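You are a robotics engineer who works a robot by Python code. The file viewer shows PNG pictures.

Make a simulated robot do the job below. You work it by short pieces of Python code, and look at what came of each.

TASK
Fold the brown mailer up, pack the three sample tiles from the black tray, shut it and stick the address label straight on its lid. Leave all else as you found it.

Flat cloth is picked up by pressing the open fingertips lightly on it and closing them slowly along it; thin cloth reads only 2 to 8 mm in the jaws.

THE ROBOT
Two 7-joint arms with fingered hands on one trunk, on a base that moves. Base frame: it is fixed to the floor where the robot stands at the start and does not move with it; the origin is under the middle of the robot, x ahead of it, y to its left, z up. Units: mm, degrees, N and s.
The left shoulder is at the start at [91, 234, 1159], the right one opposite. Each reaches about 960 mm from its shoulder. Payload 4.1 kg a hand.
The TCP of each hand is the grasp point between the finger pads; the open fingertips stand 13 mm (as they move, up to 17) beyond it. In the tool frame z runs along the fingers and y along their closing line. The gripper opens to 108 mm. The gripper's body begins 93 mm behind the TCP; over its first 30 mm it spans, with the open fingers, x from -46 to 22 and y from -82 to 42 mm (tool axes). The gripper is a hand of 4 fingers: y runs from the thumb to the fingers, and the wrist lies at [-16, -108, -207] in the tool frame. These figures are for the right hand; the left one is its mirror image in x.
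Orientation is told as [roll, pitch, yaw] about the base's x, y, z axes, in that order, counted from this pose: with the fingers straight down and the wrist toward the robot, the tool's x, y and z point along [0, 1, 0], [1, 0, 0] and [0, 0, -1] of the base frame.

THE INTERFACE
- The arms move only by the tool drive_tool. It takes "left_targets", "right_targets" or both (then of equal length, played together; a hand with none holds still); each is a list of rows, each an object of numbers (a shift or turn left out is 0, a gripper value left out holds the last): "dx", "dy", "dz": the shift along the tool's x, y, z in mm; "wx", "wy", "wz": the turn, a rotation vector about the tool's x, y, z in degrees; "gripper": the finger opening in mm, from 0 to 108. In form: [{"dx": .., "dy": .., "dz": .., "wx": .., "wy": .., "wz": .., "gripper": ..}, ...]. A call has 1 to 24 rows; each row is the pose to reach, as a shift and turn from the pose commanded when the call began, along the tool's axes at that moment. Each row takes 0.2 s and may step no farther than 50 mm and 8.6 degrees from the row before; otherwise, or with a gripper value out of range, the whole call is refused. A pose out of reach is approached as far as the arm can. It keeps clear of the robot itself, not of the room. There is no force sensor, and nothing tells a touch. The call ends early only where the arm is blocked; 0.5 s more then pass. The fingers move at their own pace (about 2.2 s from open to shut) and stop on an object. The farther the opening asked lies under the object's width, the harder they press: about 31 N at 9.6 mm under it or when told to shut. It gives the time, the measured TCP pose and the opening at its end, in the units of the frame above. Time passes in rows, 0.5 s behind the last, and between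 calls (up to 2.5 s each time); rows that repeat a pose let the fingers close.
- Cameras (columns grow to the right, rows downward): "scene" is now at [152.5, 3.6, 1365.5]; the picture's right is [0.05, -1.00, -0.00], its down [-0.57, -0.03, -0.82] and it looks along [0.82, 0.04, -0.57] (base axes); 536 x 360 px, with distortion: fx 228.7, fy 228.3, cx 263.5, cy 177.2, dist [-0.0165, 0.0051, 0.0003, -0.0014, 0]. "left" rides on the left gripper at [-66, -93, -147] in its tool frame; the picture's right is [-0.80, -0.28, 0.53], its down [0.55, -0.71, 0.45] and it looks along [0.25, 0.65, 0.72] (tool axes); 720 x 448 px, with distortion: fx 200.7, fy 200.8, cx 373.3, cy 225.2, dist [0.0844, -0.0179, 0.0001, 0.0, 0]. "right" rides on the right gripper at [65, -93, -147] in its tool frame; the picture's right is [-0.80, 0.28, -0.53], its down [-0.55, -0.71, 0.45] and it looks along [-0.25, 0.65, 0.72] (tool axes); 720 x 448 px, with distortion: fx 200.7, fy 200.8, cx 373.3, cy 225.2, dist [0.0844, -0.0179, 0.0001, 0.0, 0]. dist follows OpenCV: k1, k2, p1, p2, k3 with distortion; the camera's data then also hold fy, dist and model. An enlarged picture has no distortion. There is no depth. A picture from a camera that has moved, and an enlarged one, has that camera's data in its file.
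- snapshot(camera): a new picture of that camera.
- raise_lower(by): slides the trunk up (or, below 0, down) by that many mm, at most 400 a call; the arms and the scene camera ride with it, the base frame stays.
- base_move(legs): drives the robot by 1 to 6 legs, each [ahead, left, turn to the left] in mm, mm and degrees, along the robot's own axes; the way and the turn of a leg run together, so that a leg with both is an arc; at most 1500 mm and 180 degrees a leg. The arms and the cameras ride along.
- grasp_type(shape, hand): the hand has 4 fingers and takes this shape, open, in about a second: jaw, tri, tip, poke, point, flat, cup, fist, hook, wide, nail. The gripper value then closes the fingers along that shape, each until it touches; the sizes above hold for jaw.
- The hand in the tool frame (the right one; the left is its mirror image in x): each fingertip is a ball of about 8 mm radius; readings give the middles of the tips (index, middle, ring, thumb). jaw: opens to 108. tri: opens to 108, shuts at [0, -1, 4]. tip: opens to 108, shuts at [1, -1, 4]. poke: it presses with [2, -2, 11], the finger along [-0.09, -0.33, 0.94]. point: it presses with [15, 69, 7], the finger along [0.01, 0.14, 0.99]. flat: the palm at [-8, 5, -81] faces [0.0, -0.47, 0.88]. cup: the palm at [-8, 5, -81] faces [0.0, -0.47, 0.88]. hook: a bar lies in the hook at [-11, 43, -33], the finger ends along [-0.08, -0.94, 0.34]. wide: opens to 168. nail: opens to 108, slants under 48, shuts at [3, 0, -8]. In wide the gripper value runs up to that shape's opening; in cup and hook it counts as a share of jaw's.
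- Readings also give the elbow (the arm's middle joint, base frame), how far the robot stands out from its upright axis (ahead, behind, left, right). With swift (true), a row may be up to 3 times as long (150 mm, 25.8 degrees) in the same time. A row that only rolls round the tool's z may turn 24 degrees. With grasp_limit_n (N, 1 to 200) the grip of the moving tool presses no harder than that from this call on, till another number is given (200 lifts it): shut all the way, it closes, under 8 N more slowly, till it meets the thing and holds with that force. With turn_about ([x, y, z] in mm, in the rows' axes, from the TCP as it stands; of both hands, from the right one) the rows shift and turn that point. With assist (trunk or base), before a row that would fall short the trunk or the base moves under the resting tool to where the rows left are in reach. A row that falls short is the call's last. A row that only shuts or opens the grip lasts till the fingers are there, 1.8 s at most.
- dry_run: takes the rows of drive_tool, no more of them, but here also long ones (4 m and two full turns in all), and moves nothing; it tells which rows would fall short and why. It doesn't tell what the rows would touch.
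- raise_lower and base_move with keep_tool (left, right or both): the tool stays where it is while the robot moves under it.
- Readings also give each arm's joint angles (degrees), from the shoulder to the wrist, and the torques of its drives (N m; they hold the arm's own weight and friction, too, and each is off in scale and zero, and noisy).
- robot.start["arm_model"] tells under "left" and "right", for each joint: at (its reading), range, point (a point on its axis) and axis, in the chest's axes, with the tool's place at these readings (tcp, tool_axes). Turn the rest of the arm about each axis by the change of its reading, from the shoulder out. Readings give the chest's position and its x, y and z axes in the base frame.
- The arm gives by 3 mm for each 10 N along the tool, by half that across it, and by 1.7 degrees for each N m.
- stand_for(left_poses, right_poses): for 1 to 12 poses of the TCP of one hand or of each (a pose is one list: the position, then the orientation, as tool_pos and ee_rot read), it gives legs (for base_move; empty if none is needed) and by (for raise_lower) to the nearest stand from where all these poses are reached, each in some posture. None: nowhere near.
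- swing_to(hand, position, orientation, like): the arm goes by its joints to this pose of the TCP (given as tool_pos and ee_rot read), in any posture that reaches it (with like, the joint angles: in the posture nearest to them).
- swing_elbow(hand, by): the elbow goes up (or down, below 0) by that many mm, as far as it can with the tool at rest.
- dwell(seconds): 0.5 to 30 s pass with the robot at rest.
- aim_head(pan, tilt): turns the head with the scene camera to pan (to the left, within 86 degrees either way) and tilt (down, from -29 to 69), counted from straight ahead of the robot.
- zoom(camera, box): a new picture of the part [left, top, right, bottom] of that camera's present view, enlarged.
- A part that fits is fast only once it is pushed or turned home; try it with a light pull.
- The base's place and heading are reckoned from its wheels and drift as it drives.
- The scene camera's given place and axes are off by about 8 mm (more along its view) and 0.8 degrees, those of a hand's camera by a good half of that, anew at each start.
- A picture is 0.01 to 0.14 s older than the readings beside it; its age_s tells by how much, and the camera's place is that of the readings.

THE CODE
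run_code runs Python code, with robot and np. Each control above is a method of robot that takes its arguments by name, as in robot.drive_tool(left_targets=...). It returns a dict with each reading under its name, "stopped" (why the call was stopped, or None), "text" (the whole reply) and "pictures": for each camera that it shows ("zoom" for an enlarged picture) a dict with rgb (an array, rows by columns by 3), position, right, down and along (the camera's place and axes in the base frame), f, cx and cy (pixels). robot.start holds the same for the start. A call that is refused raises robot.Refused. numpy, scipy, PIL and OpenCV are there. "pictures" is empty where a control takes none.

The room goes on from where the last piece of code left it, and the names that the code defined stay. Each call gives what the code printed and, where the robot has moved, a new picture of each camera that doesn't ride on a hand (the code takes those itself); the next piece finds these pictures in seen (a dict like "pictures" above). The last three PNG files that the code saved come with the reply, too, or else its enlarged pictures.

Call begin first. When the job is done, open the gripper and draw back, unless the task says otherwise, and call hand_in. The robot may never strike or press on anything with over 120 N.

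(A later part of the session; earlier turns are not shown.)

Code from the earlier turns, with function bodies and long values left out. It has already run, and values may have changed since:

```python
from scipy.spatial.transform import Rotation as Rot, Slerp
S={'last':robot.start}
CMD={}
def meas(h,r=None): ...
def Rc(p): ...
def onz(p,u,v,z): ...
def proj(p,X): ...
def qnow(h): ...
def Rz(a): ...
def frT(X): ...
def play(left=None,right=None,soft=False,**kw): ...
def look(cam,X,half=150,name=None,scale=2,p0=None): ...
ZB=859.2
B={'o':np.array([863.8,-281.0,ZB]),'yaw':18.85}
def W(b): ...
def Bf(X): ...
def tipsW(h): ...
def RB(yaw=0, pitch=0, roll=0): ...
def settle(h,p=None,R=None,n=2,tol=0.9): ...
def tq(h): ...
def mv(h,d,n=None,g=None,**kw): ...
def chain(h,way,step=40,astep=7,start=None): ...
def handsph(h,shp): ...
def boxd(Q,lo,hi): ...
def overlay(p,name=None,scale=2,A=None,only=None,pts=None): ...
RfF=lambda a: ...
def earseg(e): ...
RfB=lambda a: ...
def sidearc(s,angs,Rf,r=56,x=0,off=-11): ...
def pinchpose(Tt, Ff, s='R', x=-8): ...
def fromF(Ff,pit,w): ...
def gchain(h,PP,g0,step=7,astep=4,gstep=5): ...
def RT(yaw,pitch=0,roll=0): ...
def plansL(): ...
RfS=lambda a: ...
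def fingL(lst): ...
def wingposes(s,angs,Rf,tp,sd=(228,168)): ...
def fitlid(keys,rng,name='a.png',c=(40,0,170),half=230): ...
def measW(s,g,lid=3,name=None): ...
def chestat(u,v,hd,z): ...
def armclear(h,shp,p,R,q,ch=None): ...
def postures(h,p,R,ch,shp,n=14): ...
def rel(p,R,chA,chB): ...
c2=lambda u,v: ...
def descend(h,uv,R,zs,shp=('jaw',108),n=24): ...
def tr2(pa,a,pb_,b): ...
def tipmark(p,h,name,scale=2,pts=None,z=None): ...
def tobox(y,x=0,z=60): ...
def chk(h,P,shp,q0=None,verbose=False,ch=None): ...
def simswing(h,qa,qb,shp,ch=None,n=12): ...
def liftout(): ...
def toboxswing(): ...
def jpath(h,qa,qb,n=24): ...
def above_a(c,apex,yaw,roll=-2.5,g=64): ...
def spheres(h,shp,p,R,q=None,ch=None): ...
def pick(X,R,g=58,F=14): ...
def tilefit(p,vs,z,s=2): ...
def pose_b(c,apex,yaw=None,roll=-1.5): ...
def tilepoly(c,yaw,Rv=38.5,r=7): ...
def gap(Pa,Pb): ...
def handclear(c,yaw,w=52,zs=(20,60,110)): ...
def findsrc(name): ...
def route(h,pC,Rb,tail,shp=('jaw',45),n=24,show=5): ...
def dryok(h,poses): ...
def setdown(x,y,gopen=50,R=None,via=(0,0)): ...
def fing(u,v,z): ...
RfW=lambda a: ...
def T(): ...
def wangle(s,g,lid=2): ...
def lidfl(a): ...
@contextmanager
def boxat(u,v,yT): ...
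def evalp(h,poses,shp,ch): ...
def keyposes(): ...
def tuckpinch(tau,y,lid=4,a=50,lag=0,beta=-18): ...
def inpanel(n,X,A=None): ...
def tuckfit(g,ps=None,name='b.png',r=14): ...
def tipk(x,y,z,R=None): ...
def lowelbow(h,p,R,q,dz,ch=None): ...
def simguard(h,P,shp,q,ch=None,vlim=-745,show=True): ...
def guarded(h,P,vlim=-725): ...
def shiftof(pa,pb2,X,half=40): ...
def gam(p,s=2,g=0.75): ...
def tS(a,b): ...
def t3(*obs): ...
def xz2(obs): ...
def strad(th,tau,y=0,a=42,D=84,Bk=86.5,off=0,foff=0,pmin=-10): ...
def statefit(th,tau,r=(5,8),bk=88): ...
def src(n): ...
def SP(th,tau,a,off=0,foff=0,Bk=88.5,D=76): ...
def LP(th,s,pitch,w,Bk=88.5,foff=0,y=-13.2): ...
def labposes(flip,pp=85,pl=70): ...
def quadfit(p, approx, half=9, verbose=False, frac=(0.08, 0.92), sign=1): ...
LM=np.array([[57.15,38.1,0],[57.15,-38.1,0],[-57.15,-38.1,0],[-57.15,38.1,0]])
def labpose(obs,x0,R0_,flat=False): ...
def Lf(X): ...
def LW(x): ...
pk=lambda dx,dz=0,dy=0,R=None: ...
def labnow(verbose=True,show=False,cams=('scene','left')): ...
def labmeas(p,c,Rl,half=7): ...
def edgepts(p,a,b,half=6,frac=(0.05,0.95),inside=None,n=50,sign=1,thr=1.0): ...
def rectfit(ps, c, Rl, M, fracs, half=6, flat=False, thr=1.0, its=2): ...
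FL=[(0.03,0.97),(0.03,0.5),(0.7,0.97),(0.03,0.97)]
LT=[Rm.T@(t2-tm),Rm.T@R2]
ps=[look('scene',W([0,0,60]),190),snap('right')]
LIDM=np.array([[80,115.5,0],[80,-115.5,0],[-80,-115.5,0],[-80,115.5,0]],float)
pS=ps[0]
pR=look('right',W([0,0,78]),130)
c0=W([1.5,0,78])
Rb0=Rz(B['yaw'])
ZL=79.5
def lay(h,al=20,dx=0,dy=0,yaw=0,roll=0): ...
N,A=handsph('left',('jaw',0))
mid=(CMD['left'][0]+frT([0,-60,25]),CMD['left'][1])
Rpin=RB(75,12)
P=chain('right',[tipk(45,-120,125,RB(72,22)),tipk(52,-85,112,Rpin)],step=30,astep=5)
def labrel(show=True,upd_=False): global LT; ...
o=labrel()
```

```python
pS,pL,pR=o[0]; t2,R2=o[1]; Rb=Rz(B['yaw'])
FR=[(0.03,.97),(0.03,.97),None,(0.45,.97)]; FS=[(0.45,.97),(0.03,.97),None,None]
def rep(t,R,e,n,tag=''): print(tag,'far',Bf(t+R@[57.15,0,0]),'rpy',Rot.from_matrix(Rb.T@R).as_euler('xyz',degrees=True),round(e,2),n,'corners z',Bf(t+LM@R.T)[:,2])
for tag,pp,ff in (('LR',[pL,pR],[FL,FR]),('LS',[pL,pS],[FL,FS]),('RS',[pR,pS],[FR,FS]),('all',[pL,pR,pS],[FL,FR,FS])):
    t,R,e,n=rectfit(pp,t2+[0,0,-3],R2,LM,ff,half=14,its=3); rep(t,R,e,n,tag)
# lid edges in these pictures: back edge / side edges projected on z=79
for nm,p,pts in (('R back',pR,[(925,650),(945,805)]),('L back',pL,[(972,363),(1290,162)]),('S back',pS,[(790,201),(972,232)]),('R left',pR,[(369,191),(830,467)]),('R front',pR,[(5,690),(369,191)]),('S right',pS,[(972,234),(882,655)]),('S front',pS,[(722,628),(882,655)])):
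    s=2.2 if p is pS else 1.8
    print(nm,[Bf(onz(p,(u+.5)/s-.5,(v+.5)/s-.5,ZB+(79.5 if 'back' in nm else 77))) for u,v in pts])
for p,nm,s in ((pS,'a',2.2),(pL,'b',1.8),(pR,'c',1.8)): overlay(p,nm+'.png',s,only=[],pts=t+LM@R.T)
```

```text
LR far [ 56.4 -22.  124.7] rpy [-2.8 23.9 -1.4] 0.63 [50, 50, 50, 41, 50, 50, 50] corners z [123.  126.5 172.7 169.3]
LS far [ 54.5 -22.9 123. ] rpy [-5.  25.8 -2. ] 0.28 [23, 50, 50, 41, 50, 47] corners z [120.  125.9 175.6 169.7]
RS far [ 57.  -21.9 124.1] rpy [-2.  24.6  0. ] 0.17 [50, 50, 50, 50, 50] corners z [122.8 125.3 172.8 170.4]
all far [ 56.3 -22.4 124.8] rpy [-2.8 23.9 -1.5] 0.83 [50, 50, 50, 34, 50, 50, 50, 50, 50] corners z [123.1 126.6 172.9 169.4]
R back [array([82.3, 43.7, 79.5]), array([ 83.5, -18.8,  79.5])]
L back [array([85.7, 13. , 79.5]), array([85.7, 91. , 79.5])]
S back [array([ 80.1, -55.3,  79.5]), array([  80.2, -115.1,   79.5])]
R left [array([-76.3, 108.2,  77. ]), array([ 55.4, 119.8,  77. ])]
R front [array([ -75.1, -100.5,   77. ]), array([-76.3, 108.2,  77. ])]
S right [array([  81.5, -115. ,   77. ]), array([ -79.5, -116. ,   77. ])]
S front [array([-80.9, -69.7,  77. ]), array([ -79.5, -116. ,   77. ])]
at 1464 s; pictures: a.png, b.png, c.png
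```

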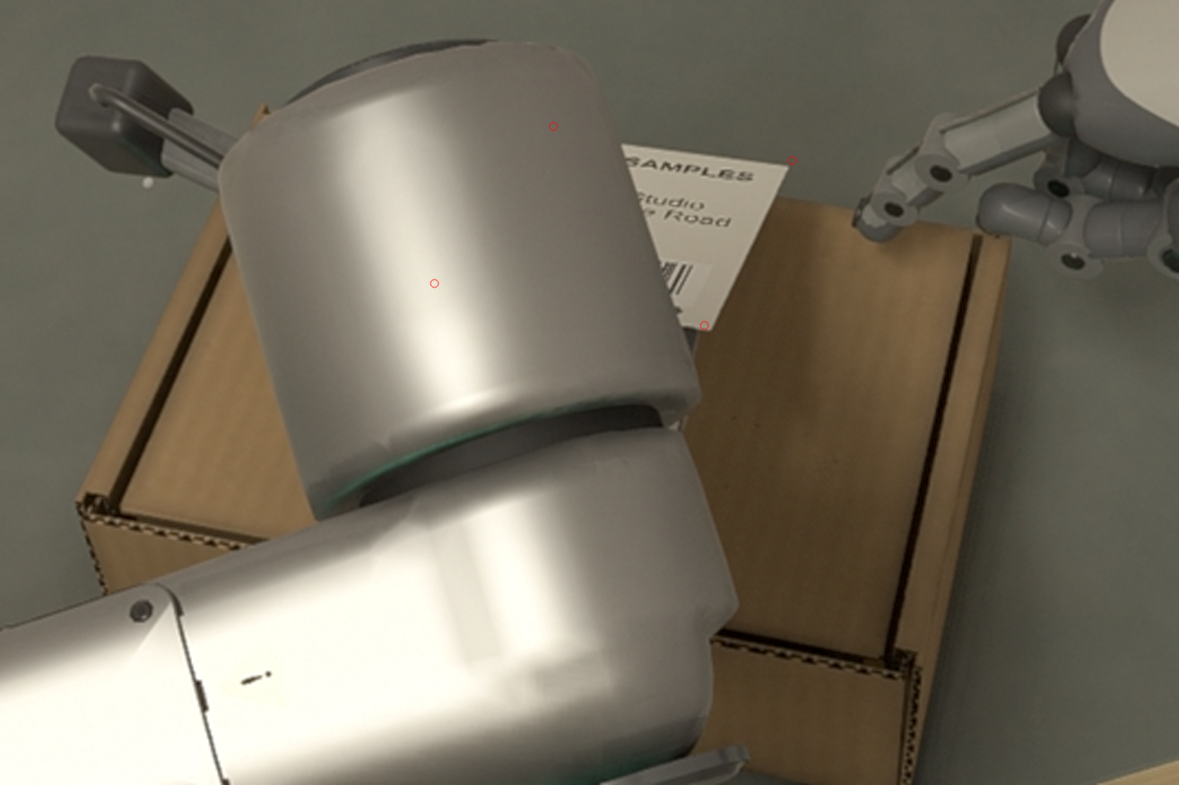

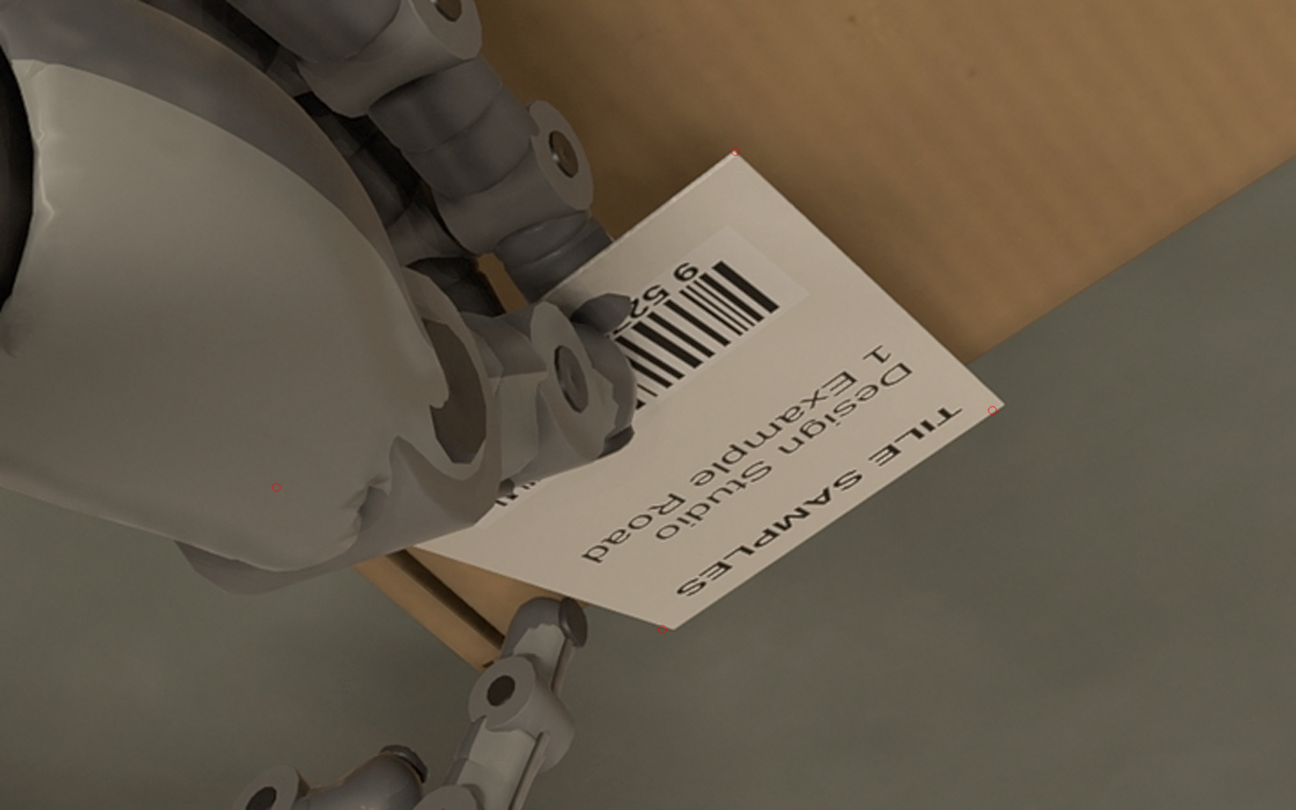

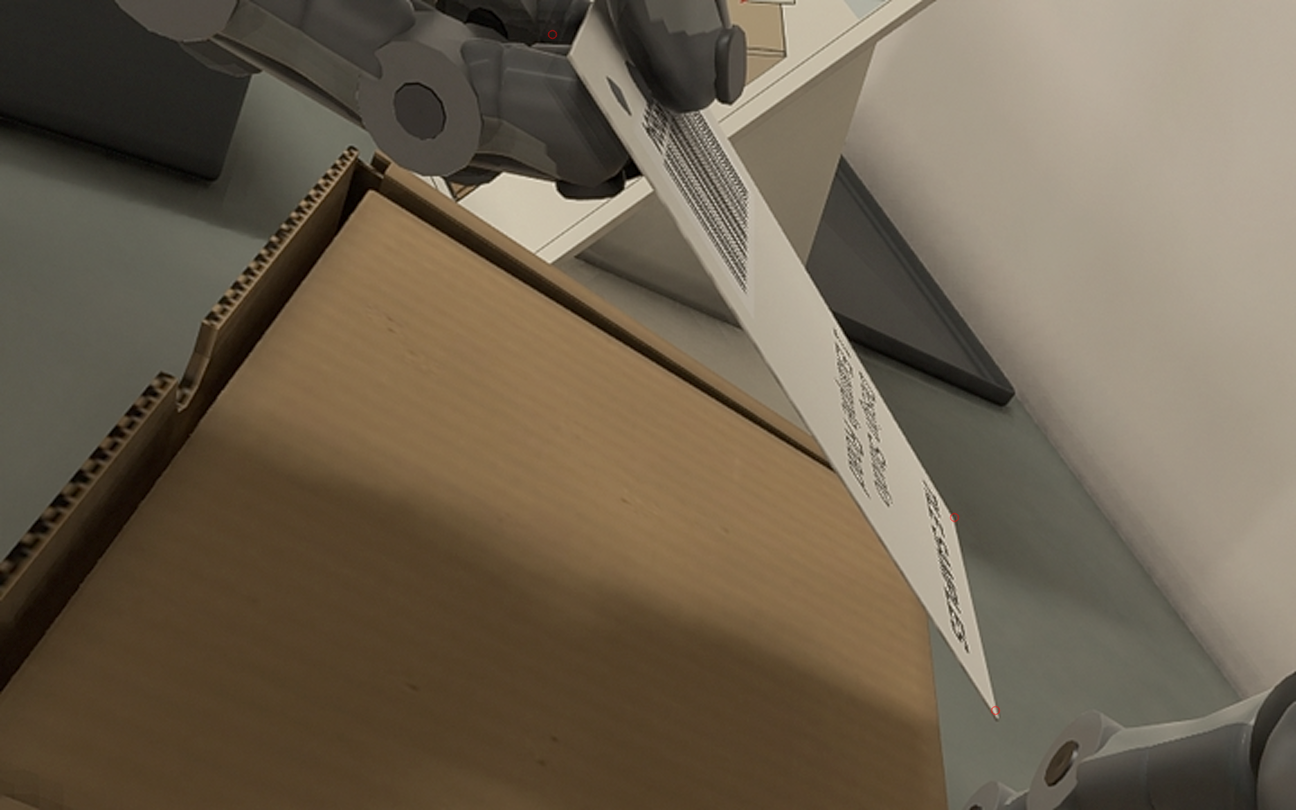

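```python
tm,Rm=meas('left'); LT=[Rm.T@(t2-tm),Rm.T@R2]; print(LT[0])
ZL=83
for al in (22,24):
    p_,R_=lay(0,al); C=Bf(p_+A[:,:3]@R_.T); d=boxd(C,[-88,-127,0],[83,127,83.5])-A[:,3]; i=d.argmin(); print(al,round(d[i],1),N[i],C[i])
play(left=chain('left',[lay(30,23),lay(9,23)],step=8,astep=2)); settle('left',*lay(9,23))
o=labrel()
pS,pL,pR=o[0]
print(Bf(tipsW('right'))[0])
```

```text
[-2.  -3.2 48.7]
22 4.1 mid [-85.8 -27.5  97.6]
24 9.1 mid [-85.2 -27.5 102.6]
left : far [ 57.1 -21.6  89.5] rpy [-0.  22.9 -0.1] 0.05 [50, 50, 50, 50] slip [ 1.3 -2.7 -1.5] corners z [ 89.5  89.5 134.1 134.1]
[ 54.9 -87.9 111.3]
at 1468 s; pictures: scene, a.png, b.png, c.png
```

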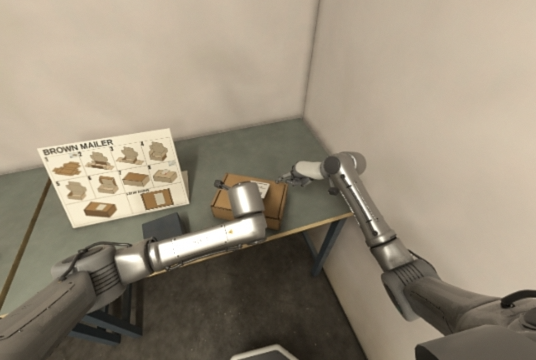

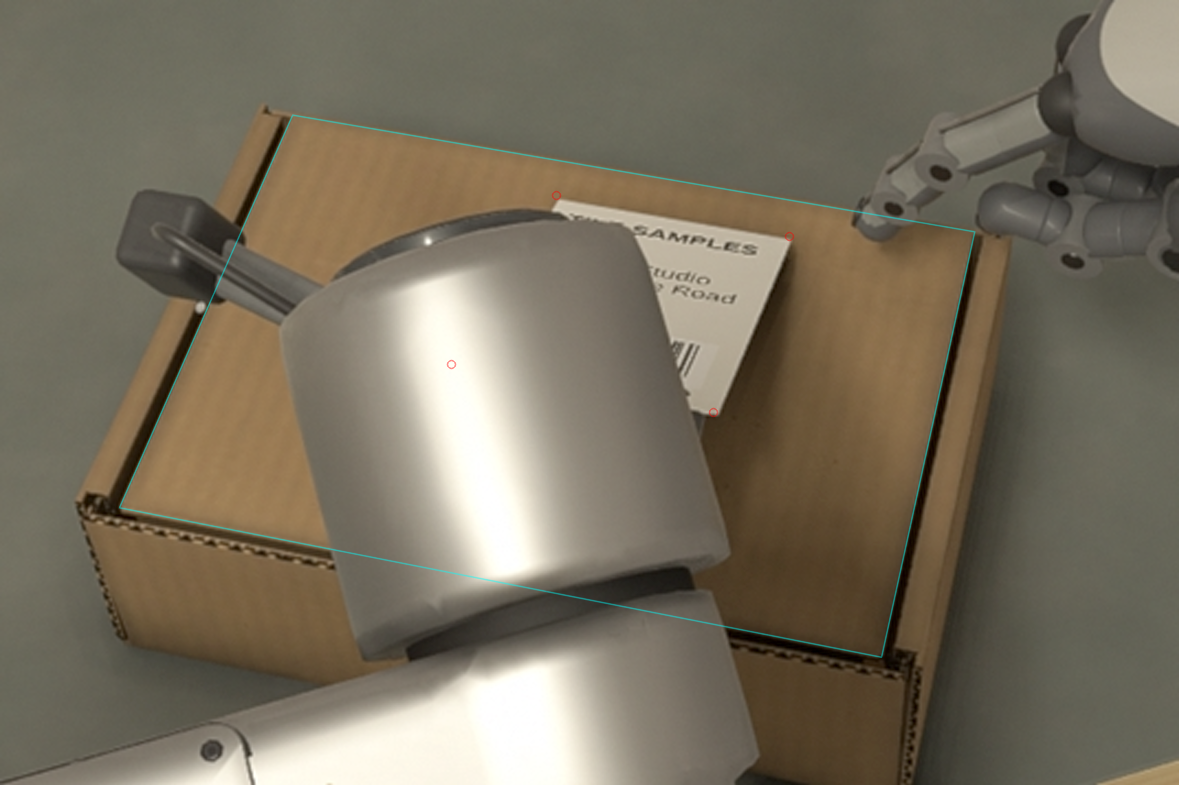

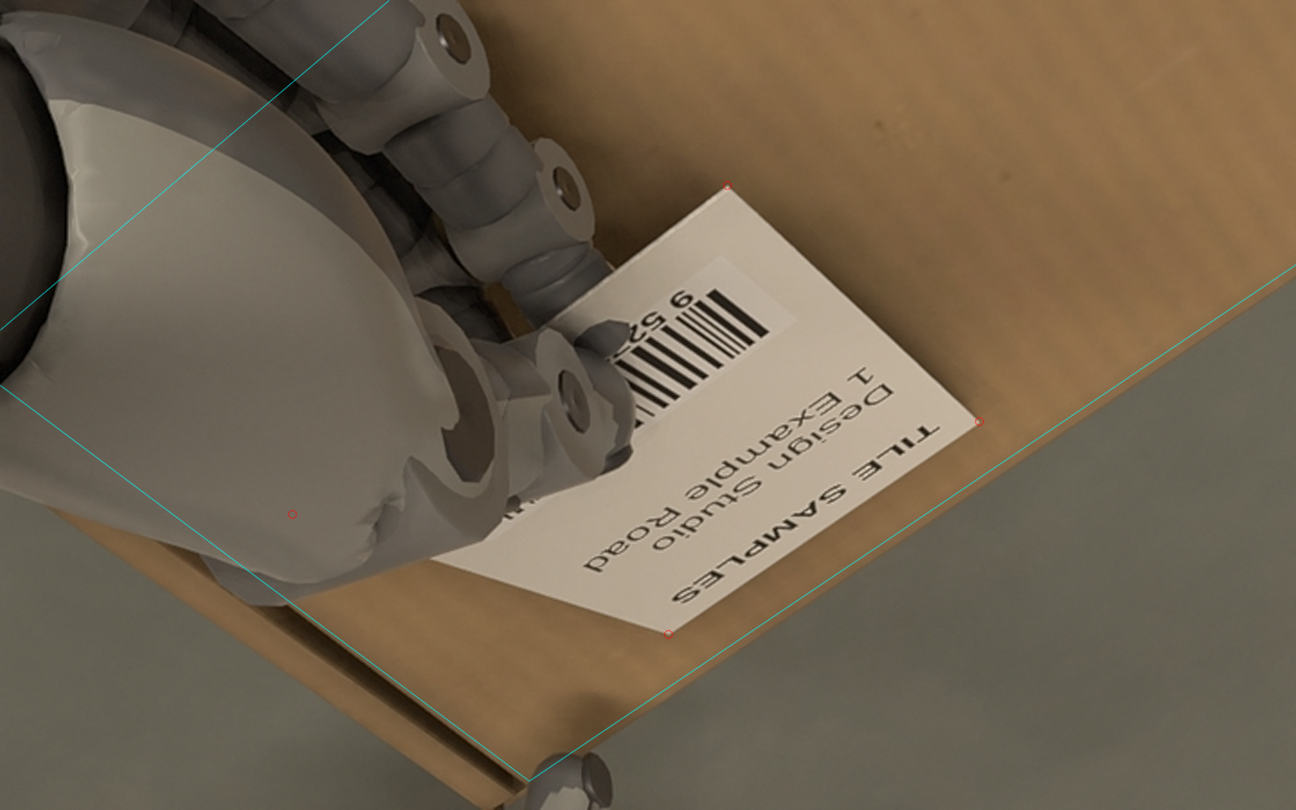

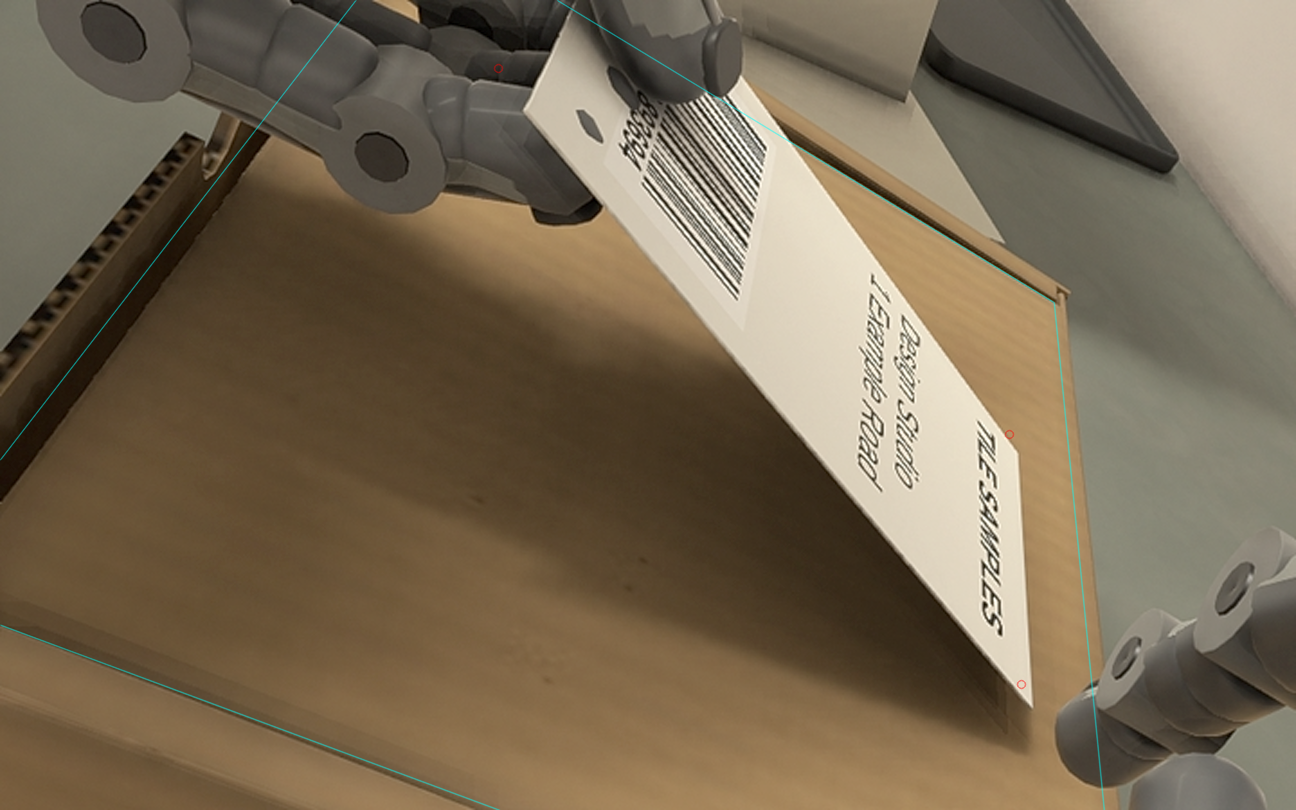

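```python
def labq():
    tm,Rm=meas('left'); c=tm+Rm@LT[0]; Rl=Rm@LT[1]; pL=look('left',c,95)
    t2,R2,e,n=rectfit([pL],c,Rl,LM,[FL],half=10,its=3); Rcam=Rc(pL)
    print('far',Bf(t2+R2@[57.15,0,0]),'rpy',Rot.from_matrix(Rz(B['yaw']).T@R2).as_euler('xyz',degrees=True),'in hand',Rot.from_matrix(Rl.T@R2).as_euler('xyz',degrees=True),round(e,2),'tcp',Bf(tm),'ftips z',Bf(tipsW('left'))[:3,2]); return t2,R2
labq()
for d in ([0.3,1,-3],[0,0,-3],[0,0,-2]):
    mv('left',d); t2,R2=labq()
o=labrel()
```

```text
far [ 57.1 -21.6  89.5] rpy [-0.  22.9 -0.1] in hand [ 0.   0.  -0.2] 0.05 tcp [-42.2 -20.4 130.2] ftips z [124.3 125.  124.7]
far [ 57.5 -21.7  85.8] rpy [-0.4 23.1 -0.5] in hand [-0.2  0.2 -0.5] 0.06 tcp [-40.8 -20.2 127.8] ftips z [122.6 122.6 123.2]
far [ 57.8 -22.4  83.8] rpy [-0.2 23.1 -0.4] in hand [-0.1  0.2 -0.4] 0.05 tcp [-40.5 -19.7 125.1] ftips z [119.9 119.9 120.9]
far [ 57.7 -19.9  82.2] rpy [-0.3 23.2 -0.4] in hand [-0.1  0.3 -0.4] 0.05 tcp [-42.2 -19.  122.6] ftips z [117.4 117.4 118.4]
left : far [ 57.7 -19.9  82.2] rpy [-0.3 23.2 -0.4] 0.06 [50, 50, 50, 50] slip [ 1.9 -2.1 -0.8] corners z [ 82.1  82.4 127.4 127. ]
at 1470 s; pictures: scene, a.png, b.png, c.png
```

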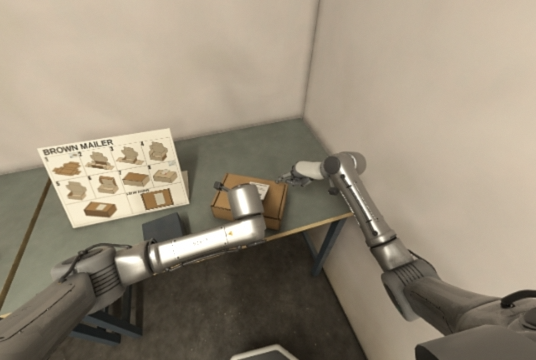

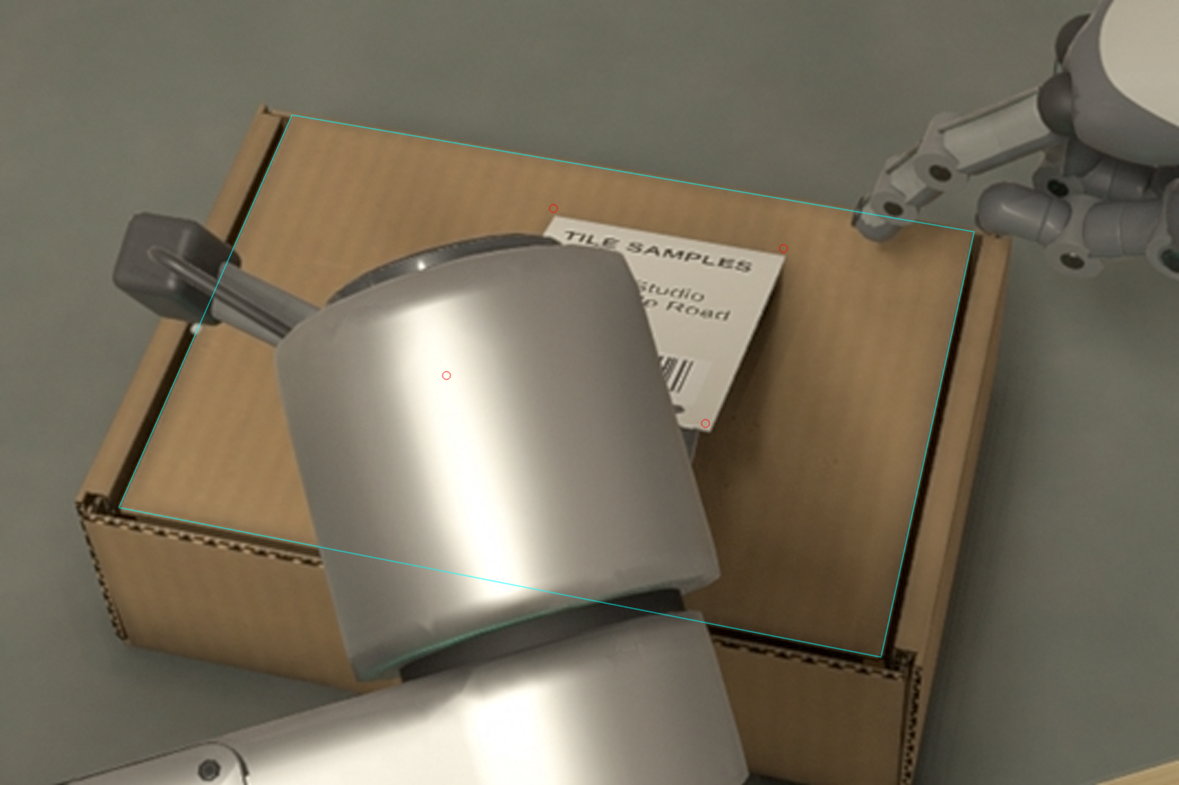

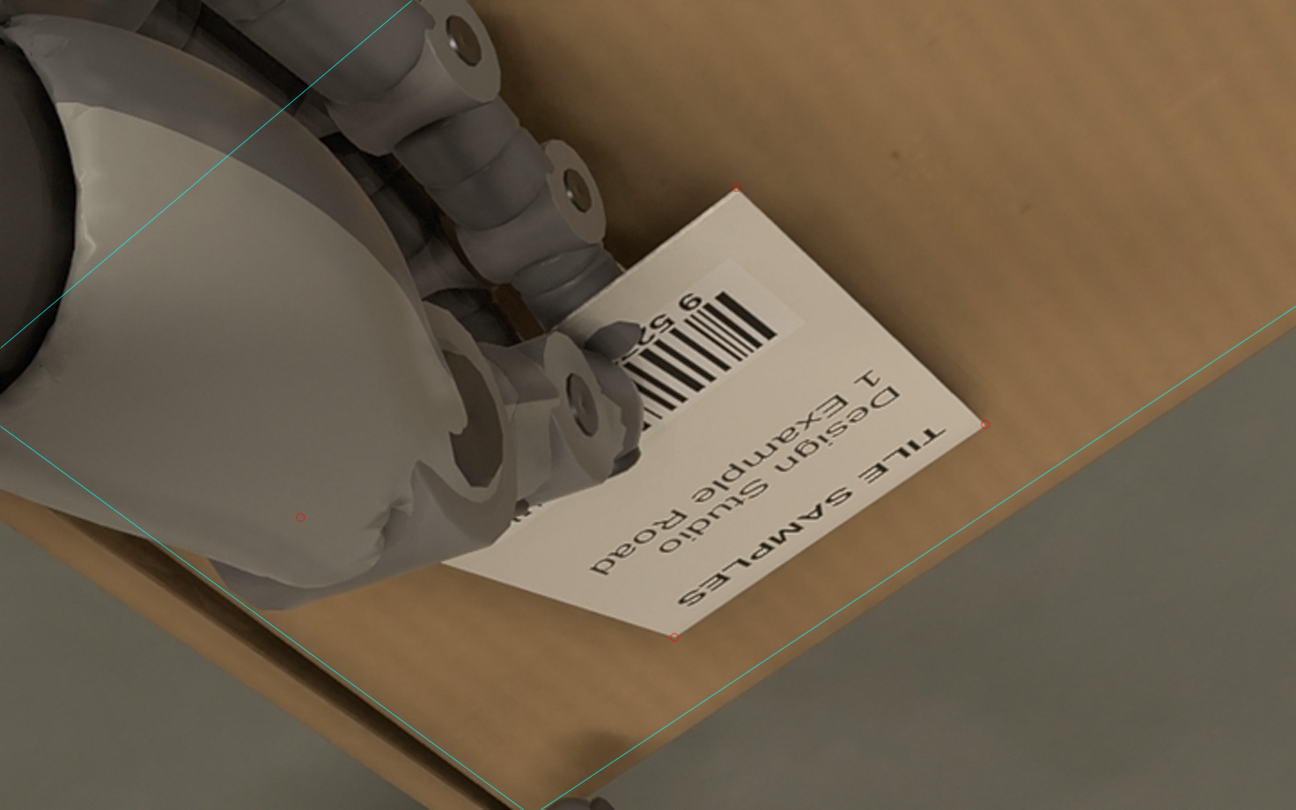

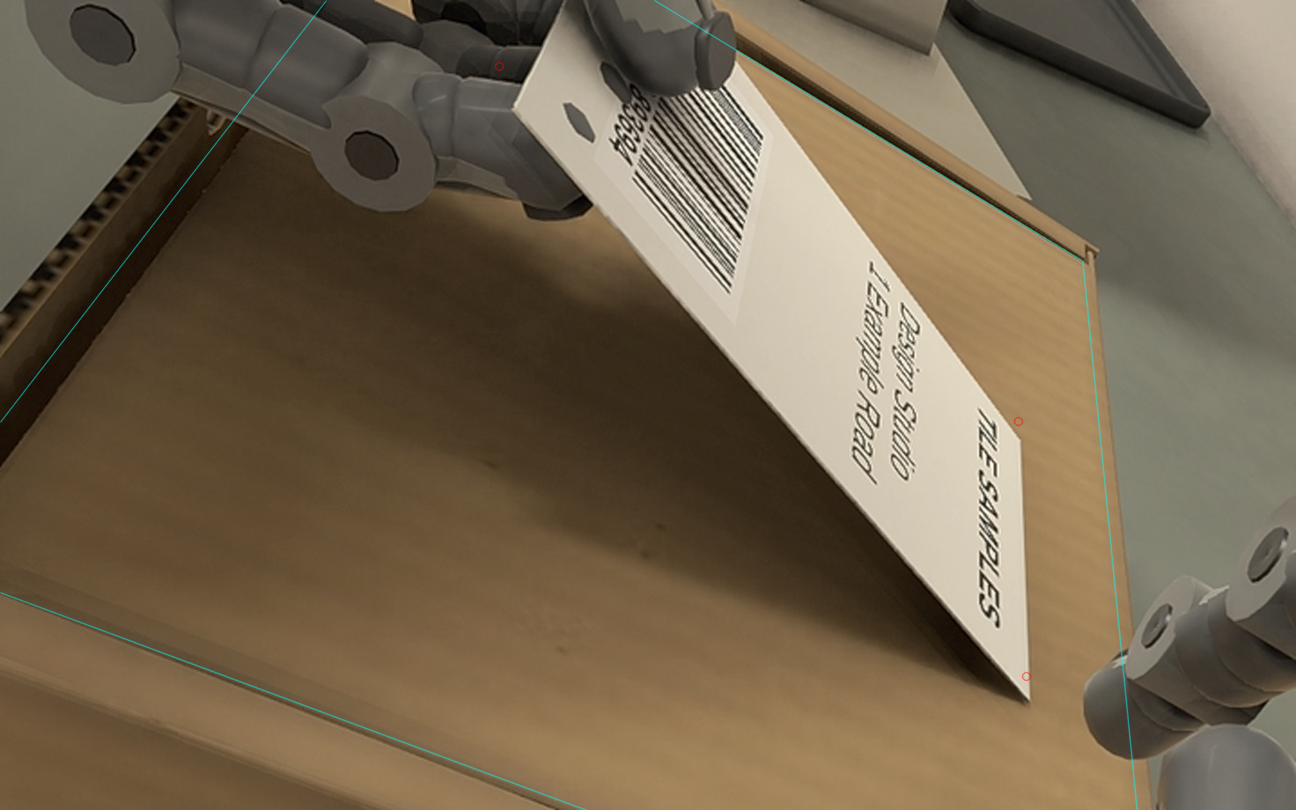

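```python
def scenerel(z=80):
    p=look('scene',W([0,-10,80]),150)
    c1,R1,e,n=rectfit([p],W([0.8,0,77.3]),Rz(B['yaw'])@Rot.from_euler('y',-1.7,degrees=True).as_matrix(),LIDM,[[(0.05,.6),(0.05,.95),(0.03,.2),(0.6,.95)]],half=3,thr=.5,flat=True)
    a,b=proj(p,W(np.array([[56,17,z],[56,-58,z]]))); q=edgepts(p,a,b,6,(0.1,.9),proj(p,W([20,-20,90]))[0],thr=2)
    X=np.array([onz(p,u,v,c1[2]+2.2) for u,v in q]); Xl=(X-c1)@R1; k=np.polyfit(Xl[:,1],Xl[:,0],1)
    print('lid',Bf(c1),Rot.from_matrix(Rz(B['yaw']).T@R1).as_euler('xyz',degrees=True),round(e,2),'far edge x at y=-20:',round(np.polyval(k,-20),1),'angle',round(-np.degrees(np.arctan(k[0])),2),len(q))
    return p
scenerel()
mv('left',[1,0,-2]); labq()
mv('left',[0,0,-1.5]); labq()
p=scenerel()
o=labrel()
```

```text
lid [ 0.7 -0.2 77.3] [-0.  -1.7 -0. ] 0.09 far edge x at y=-20: 56.4 angle 0.09 50
far [ 58.6 -19.8  80.8] rpy [-0.  22.2 -0. ] in hand [-0.  -0.7 -0.2] 0.05 tcp [-40.8 -20.2 121.9] ftips z [116.7 116.7 117.7]
far [ 58.7 -20.6  82.3] rpy [-0.3 21.2 -0.1] in hand [-0.2 -1.7 -0.2] 0.06 tcp [-41.1 -19.1 119.4] ftips z [114.2 114.2 115.2]
lid [ 0.7 -0.2 77.2] [ 0.  -1.7 -0. ] 0.09 far edge x at y=-20: 58.8 angle -0.04 50
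left : far [ 58.7 -20.6  82.3] rpy [-0.3 21.2 -0.1] 0.05 [50, 50, 50, 50] slip [ 0.5 -3.   0.2] corners z [ 82.2  82.5 123.8 123.4]
at 1471 s; pictures: scene, a.png, b.png, c.png
```

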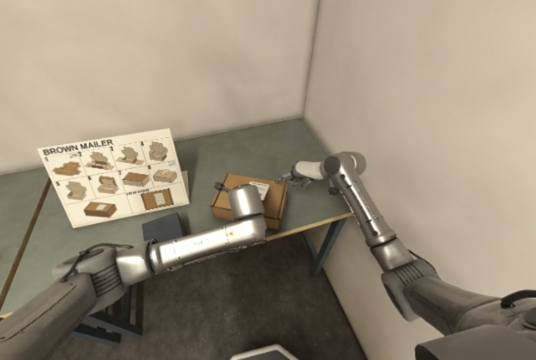

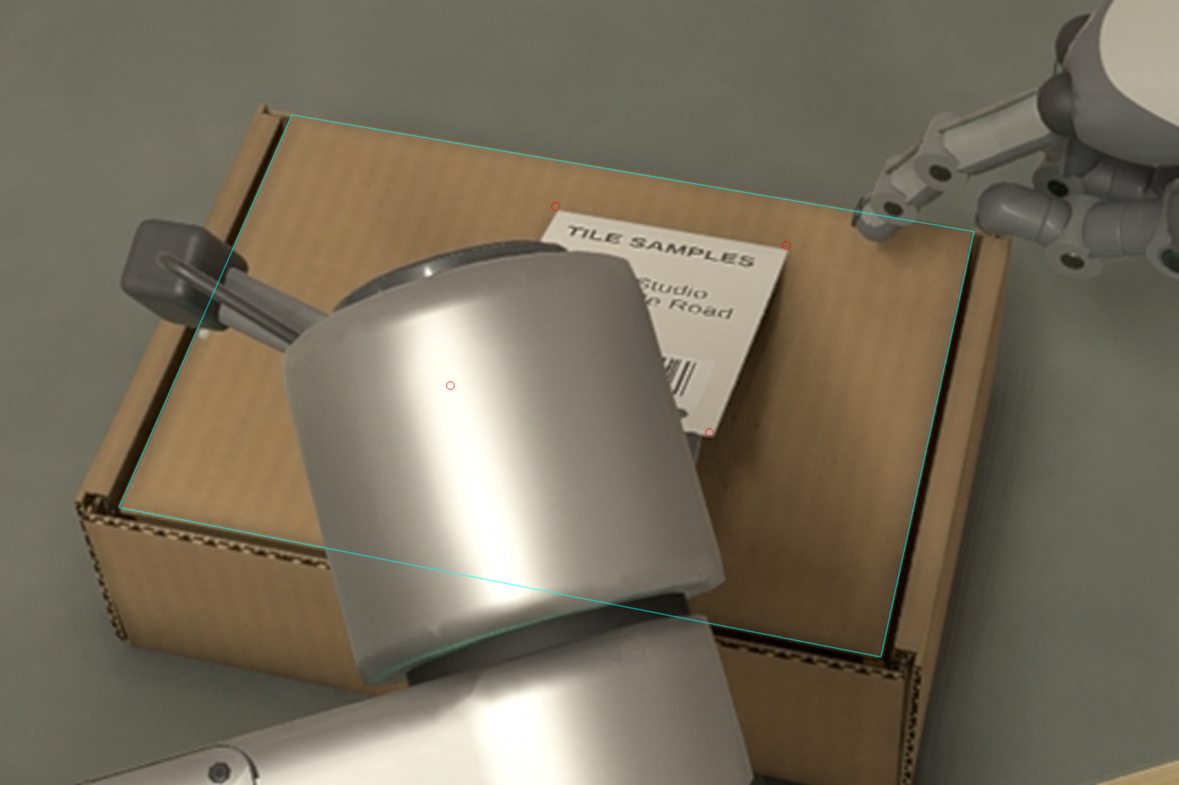

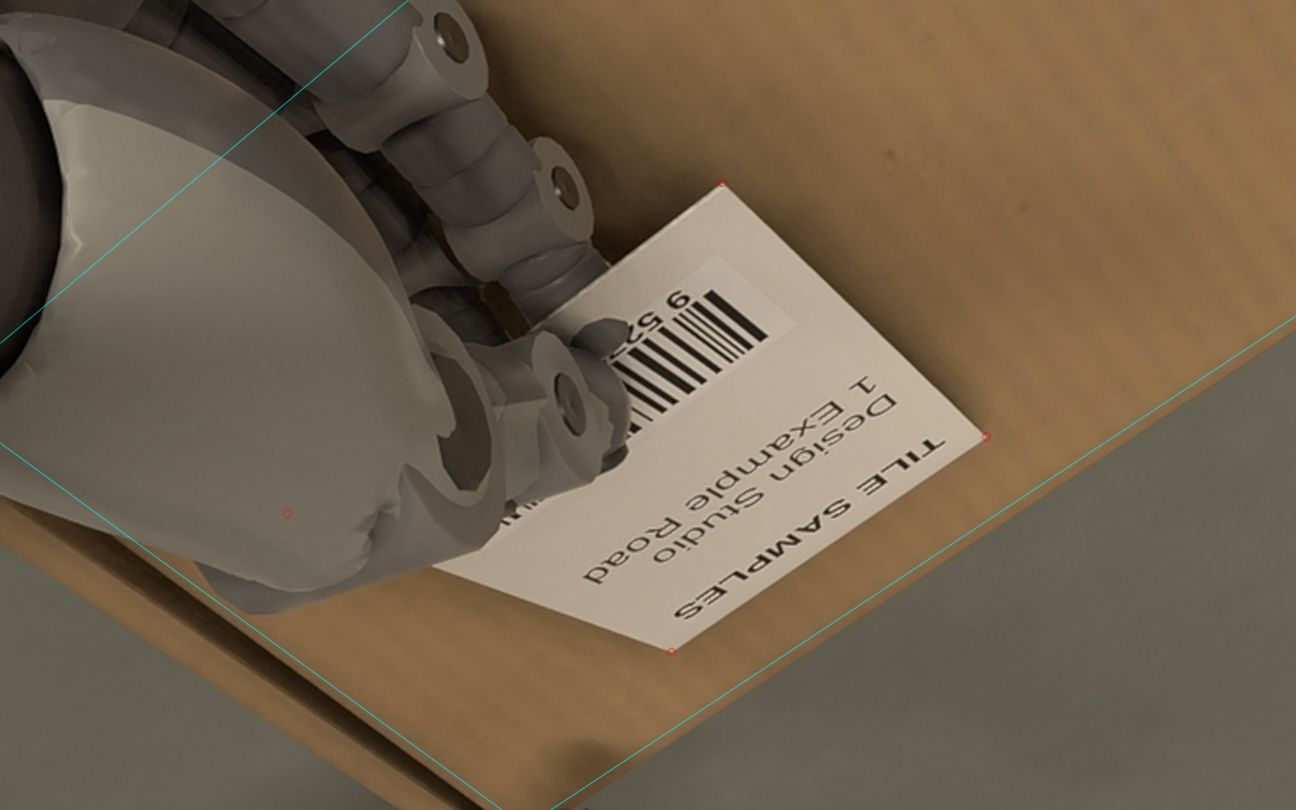

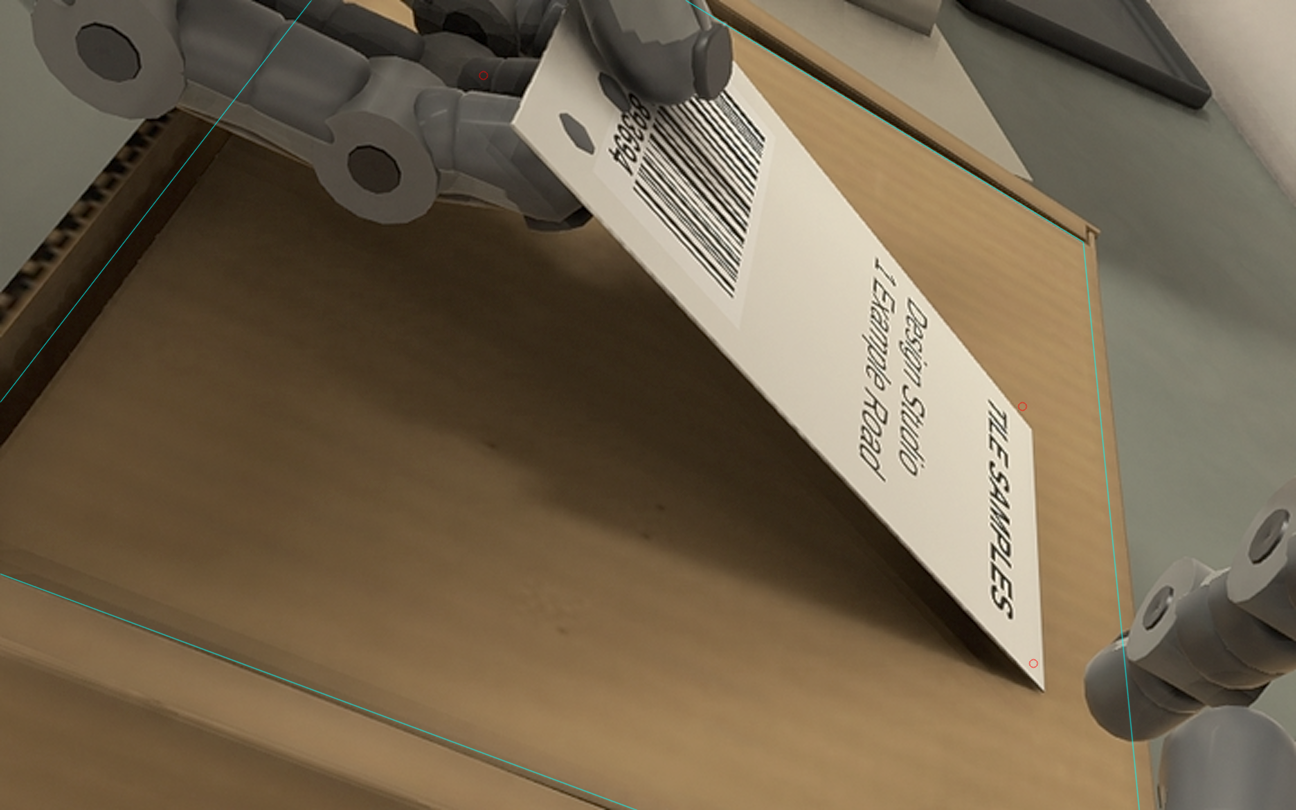

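```python
mv('left',[0,0,3],g=10,n=2)
print(S['last']['left_width']); t2,R2=labq(); scenerel()
tm,Rm=meas('left'); LT=[Rm.T@(t2-tm),Rm.T@R2]
print('tips in label',(tipsW('left')-t2)@R2)
mv('left',[-3.7,0,1.4],n=2); t2,R2=labq(); scenerel()
print('tips in label',(tipsW('left')-t2)@R2)
tm,Rm=meas('left'); LT=[Rm.T@(t2-tm),Rm.T@R2]
o=labrel()
```

```text
4.7
far [ 58.6 -22.3  81.7] rpy [-0.2 21.4 -0.8] in hand [ 0.1 -1.5 -0.8] 0.06 tcp [-39.4 -20.9 121.4] ftips z [113.2 112.  112.9]
lid [ 0.8 -0.2 77.3] [-0.  -1.7 -0. ] 0.1 far edge x at y=-20: 57.3 angle -0.59 50
tips in label [[-45.1   9.8  -6.2]
 [-46.2  -9.4  -8. ]
 [-47.7 -27.8  -7.6]
 [-45.7  -0.2  12.1]]
far [ 57.2 -21.9  81.5] rpy [-0.1 20.7 -1. ] in hand [ 0.2 -0.6 -0.3] 0.05 tcp [-43.8 -19.4 123.6] ftips z [112.3 110.4 108.8]
lid [ 0.8 -0.2 77.2] [ 0.  -1.7 -0. ] 0.1 far edge x at y=-20: 56.9 angle -0.71 50
tips in label [[-49.1  10.8  -7.2]
 [-49.3  -8.1  -9.4]
 [-51.5 -25.3 -11.9]
 [-49.2   0.   16.2]]
left : far [ 57.2 -21.9  81.5] rpy [-0.1 20.7 -1. ] 0.06 [50, 42, 50, 50] slip [-0. -0. -0.] corners z [ 81.4  81.5 122.  121.9]
at 1473 s; pictures: scene, a.png, b.png, c.png
```

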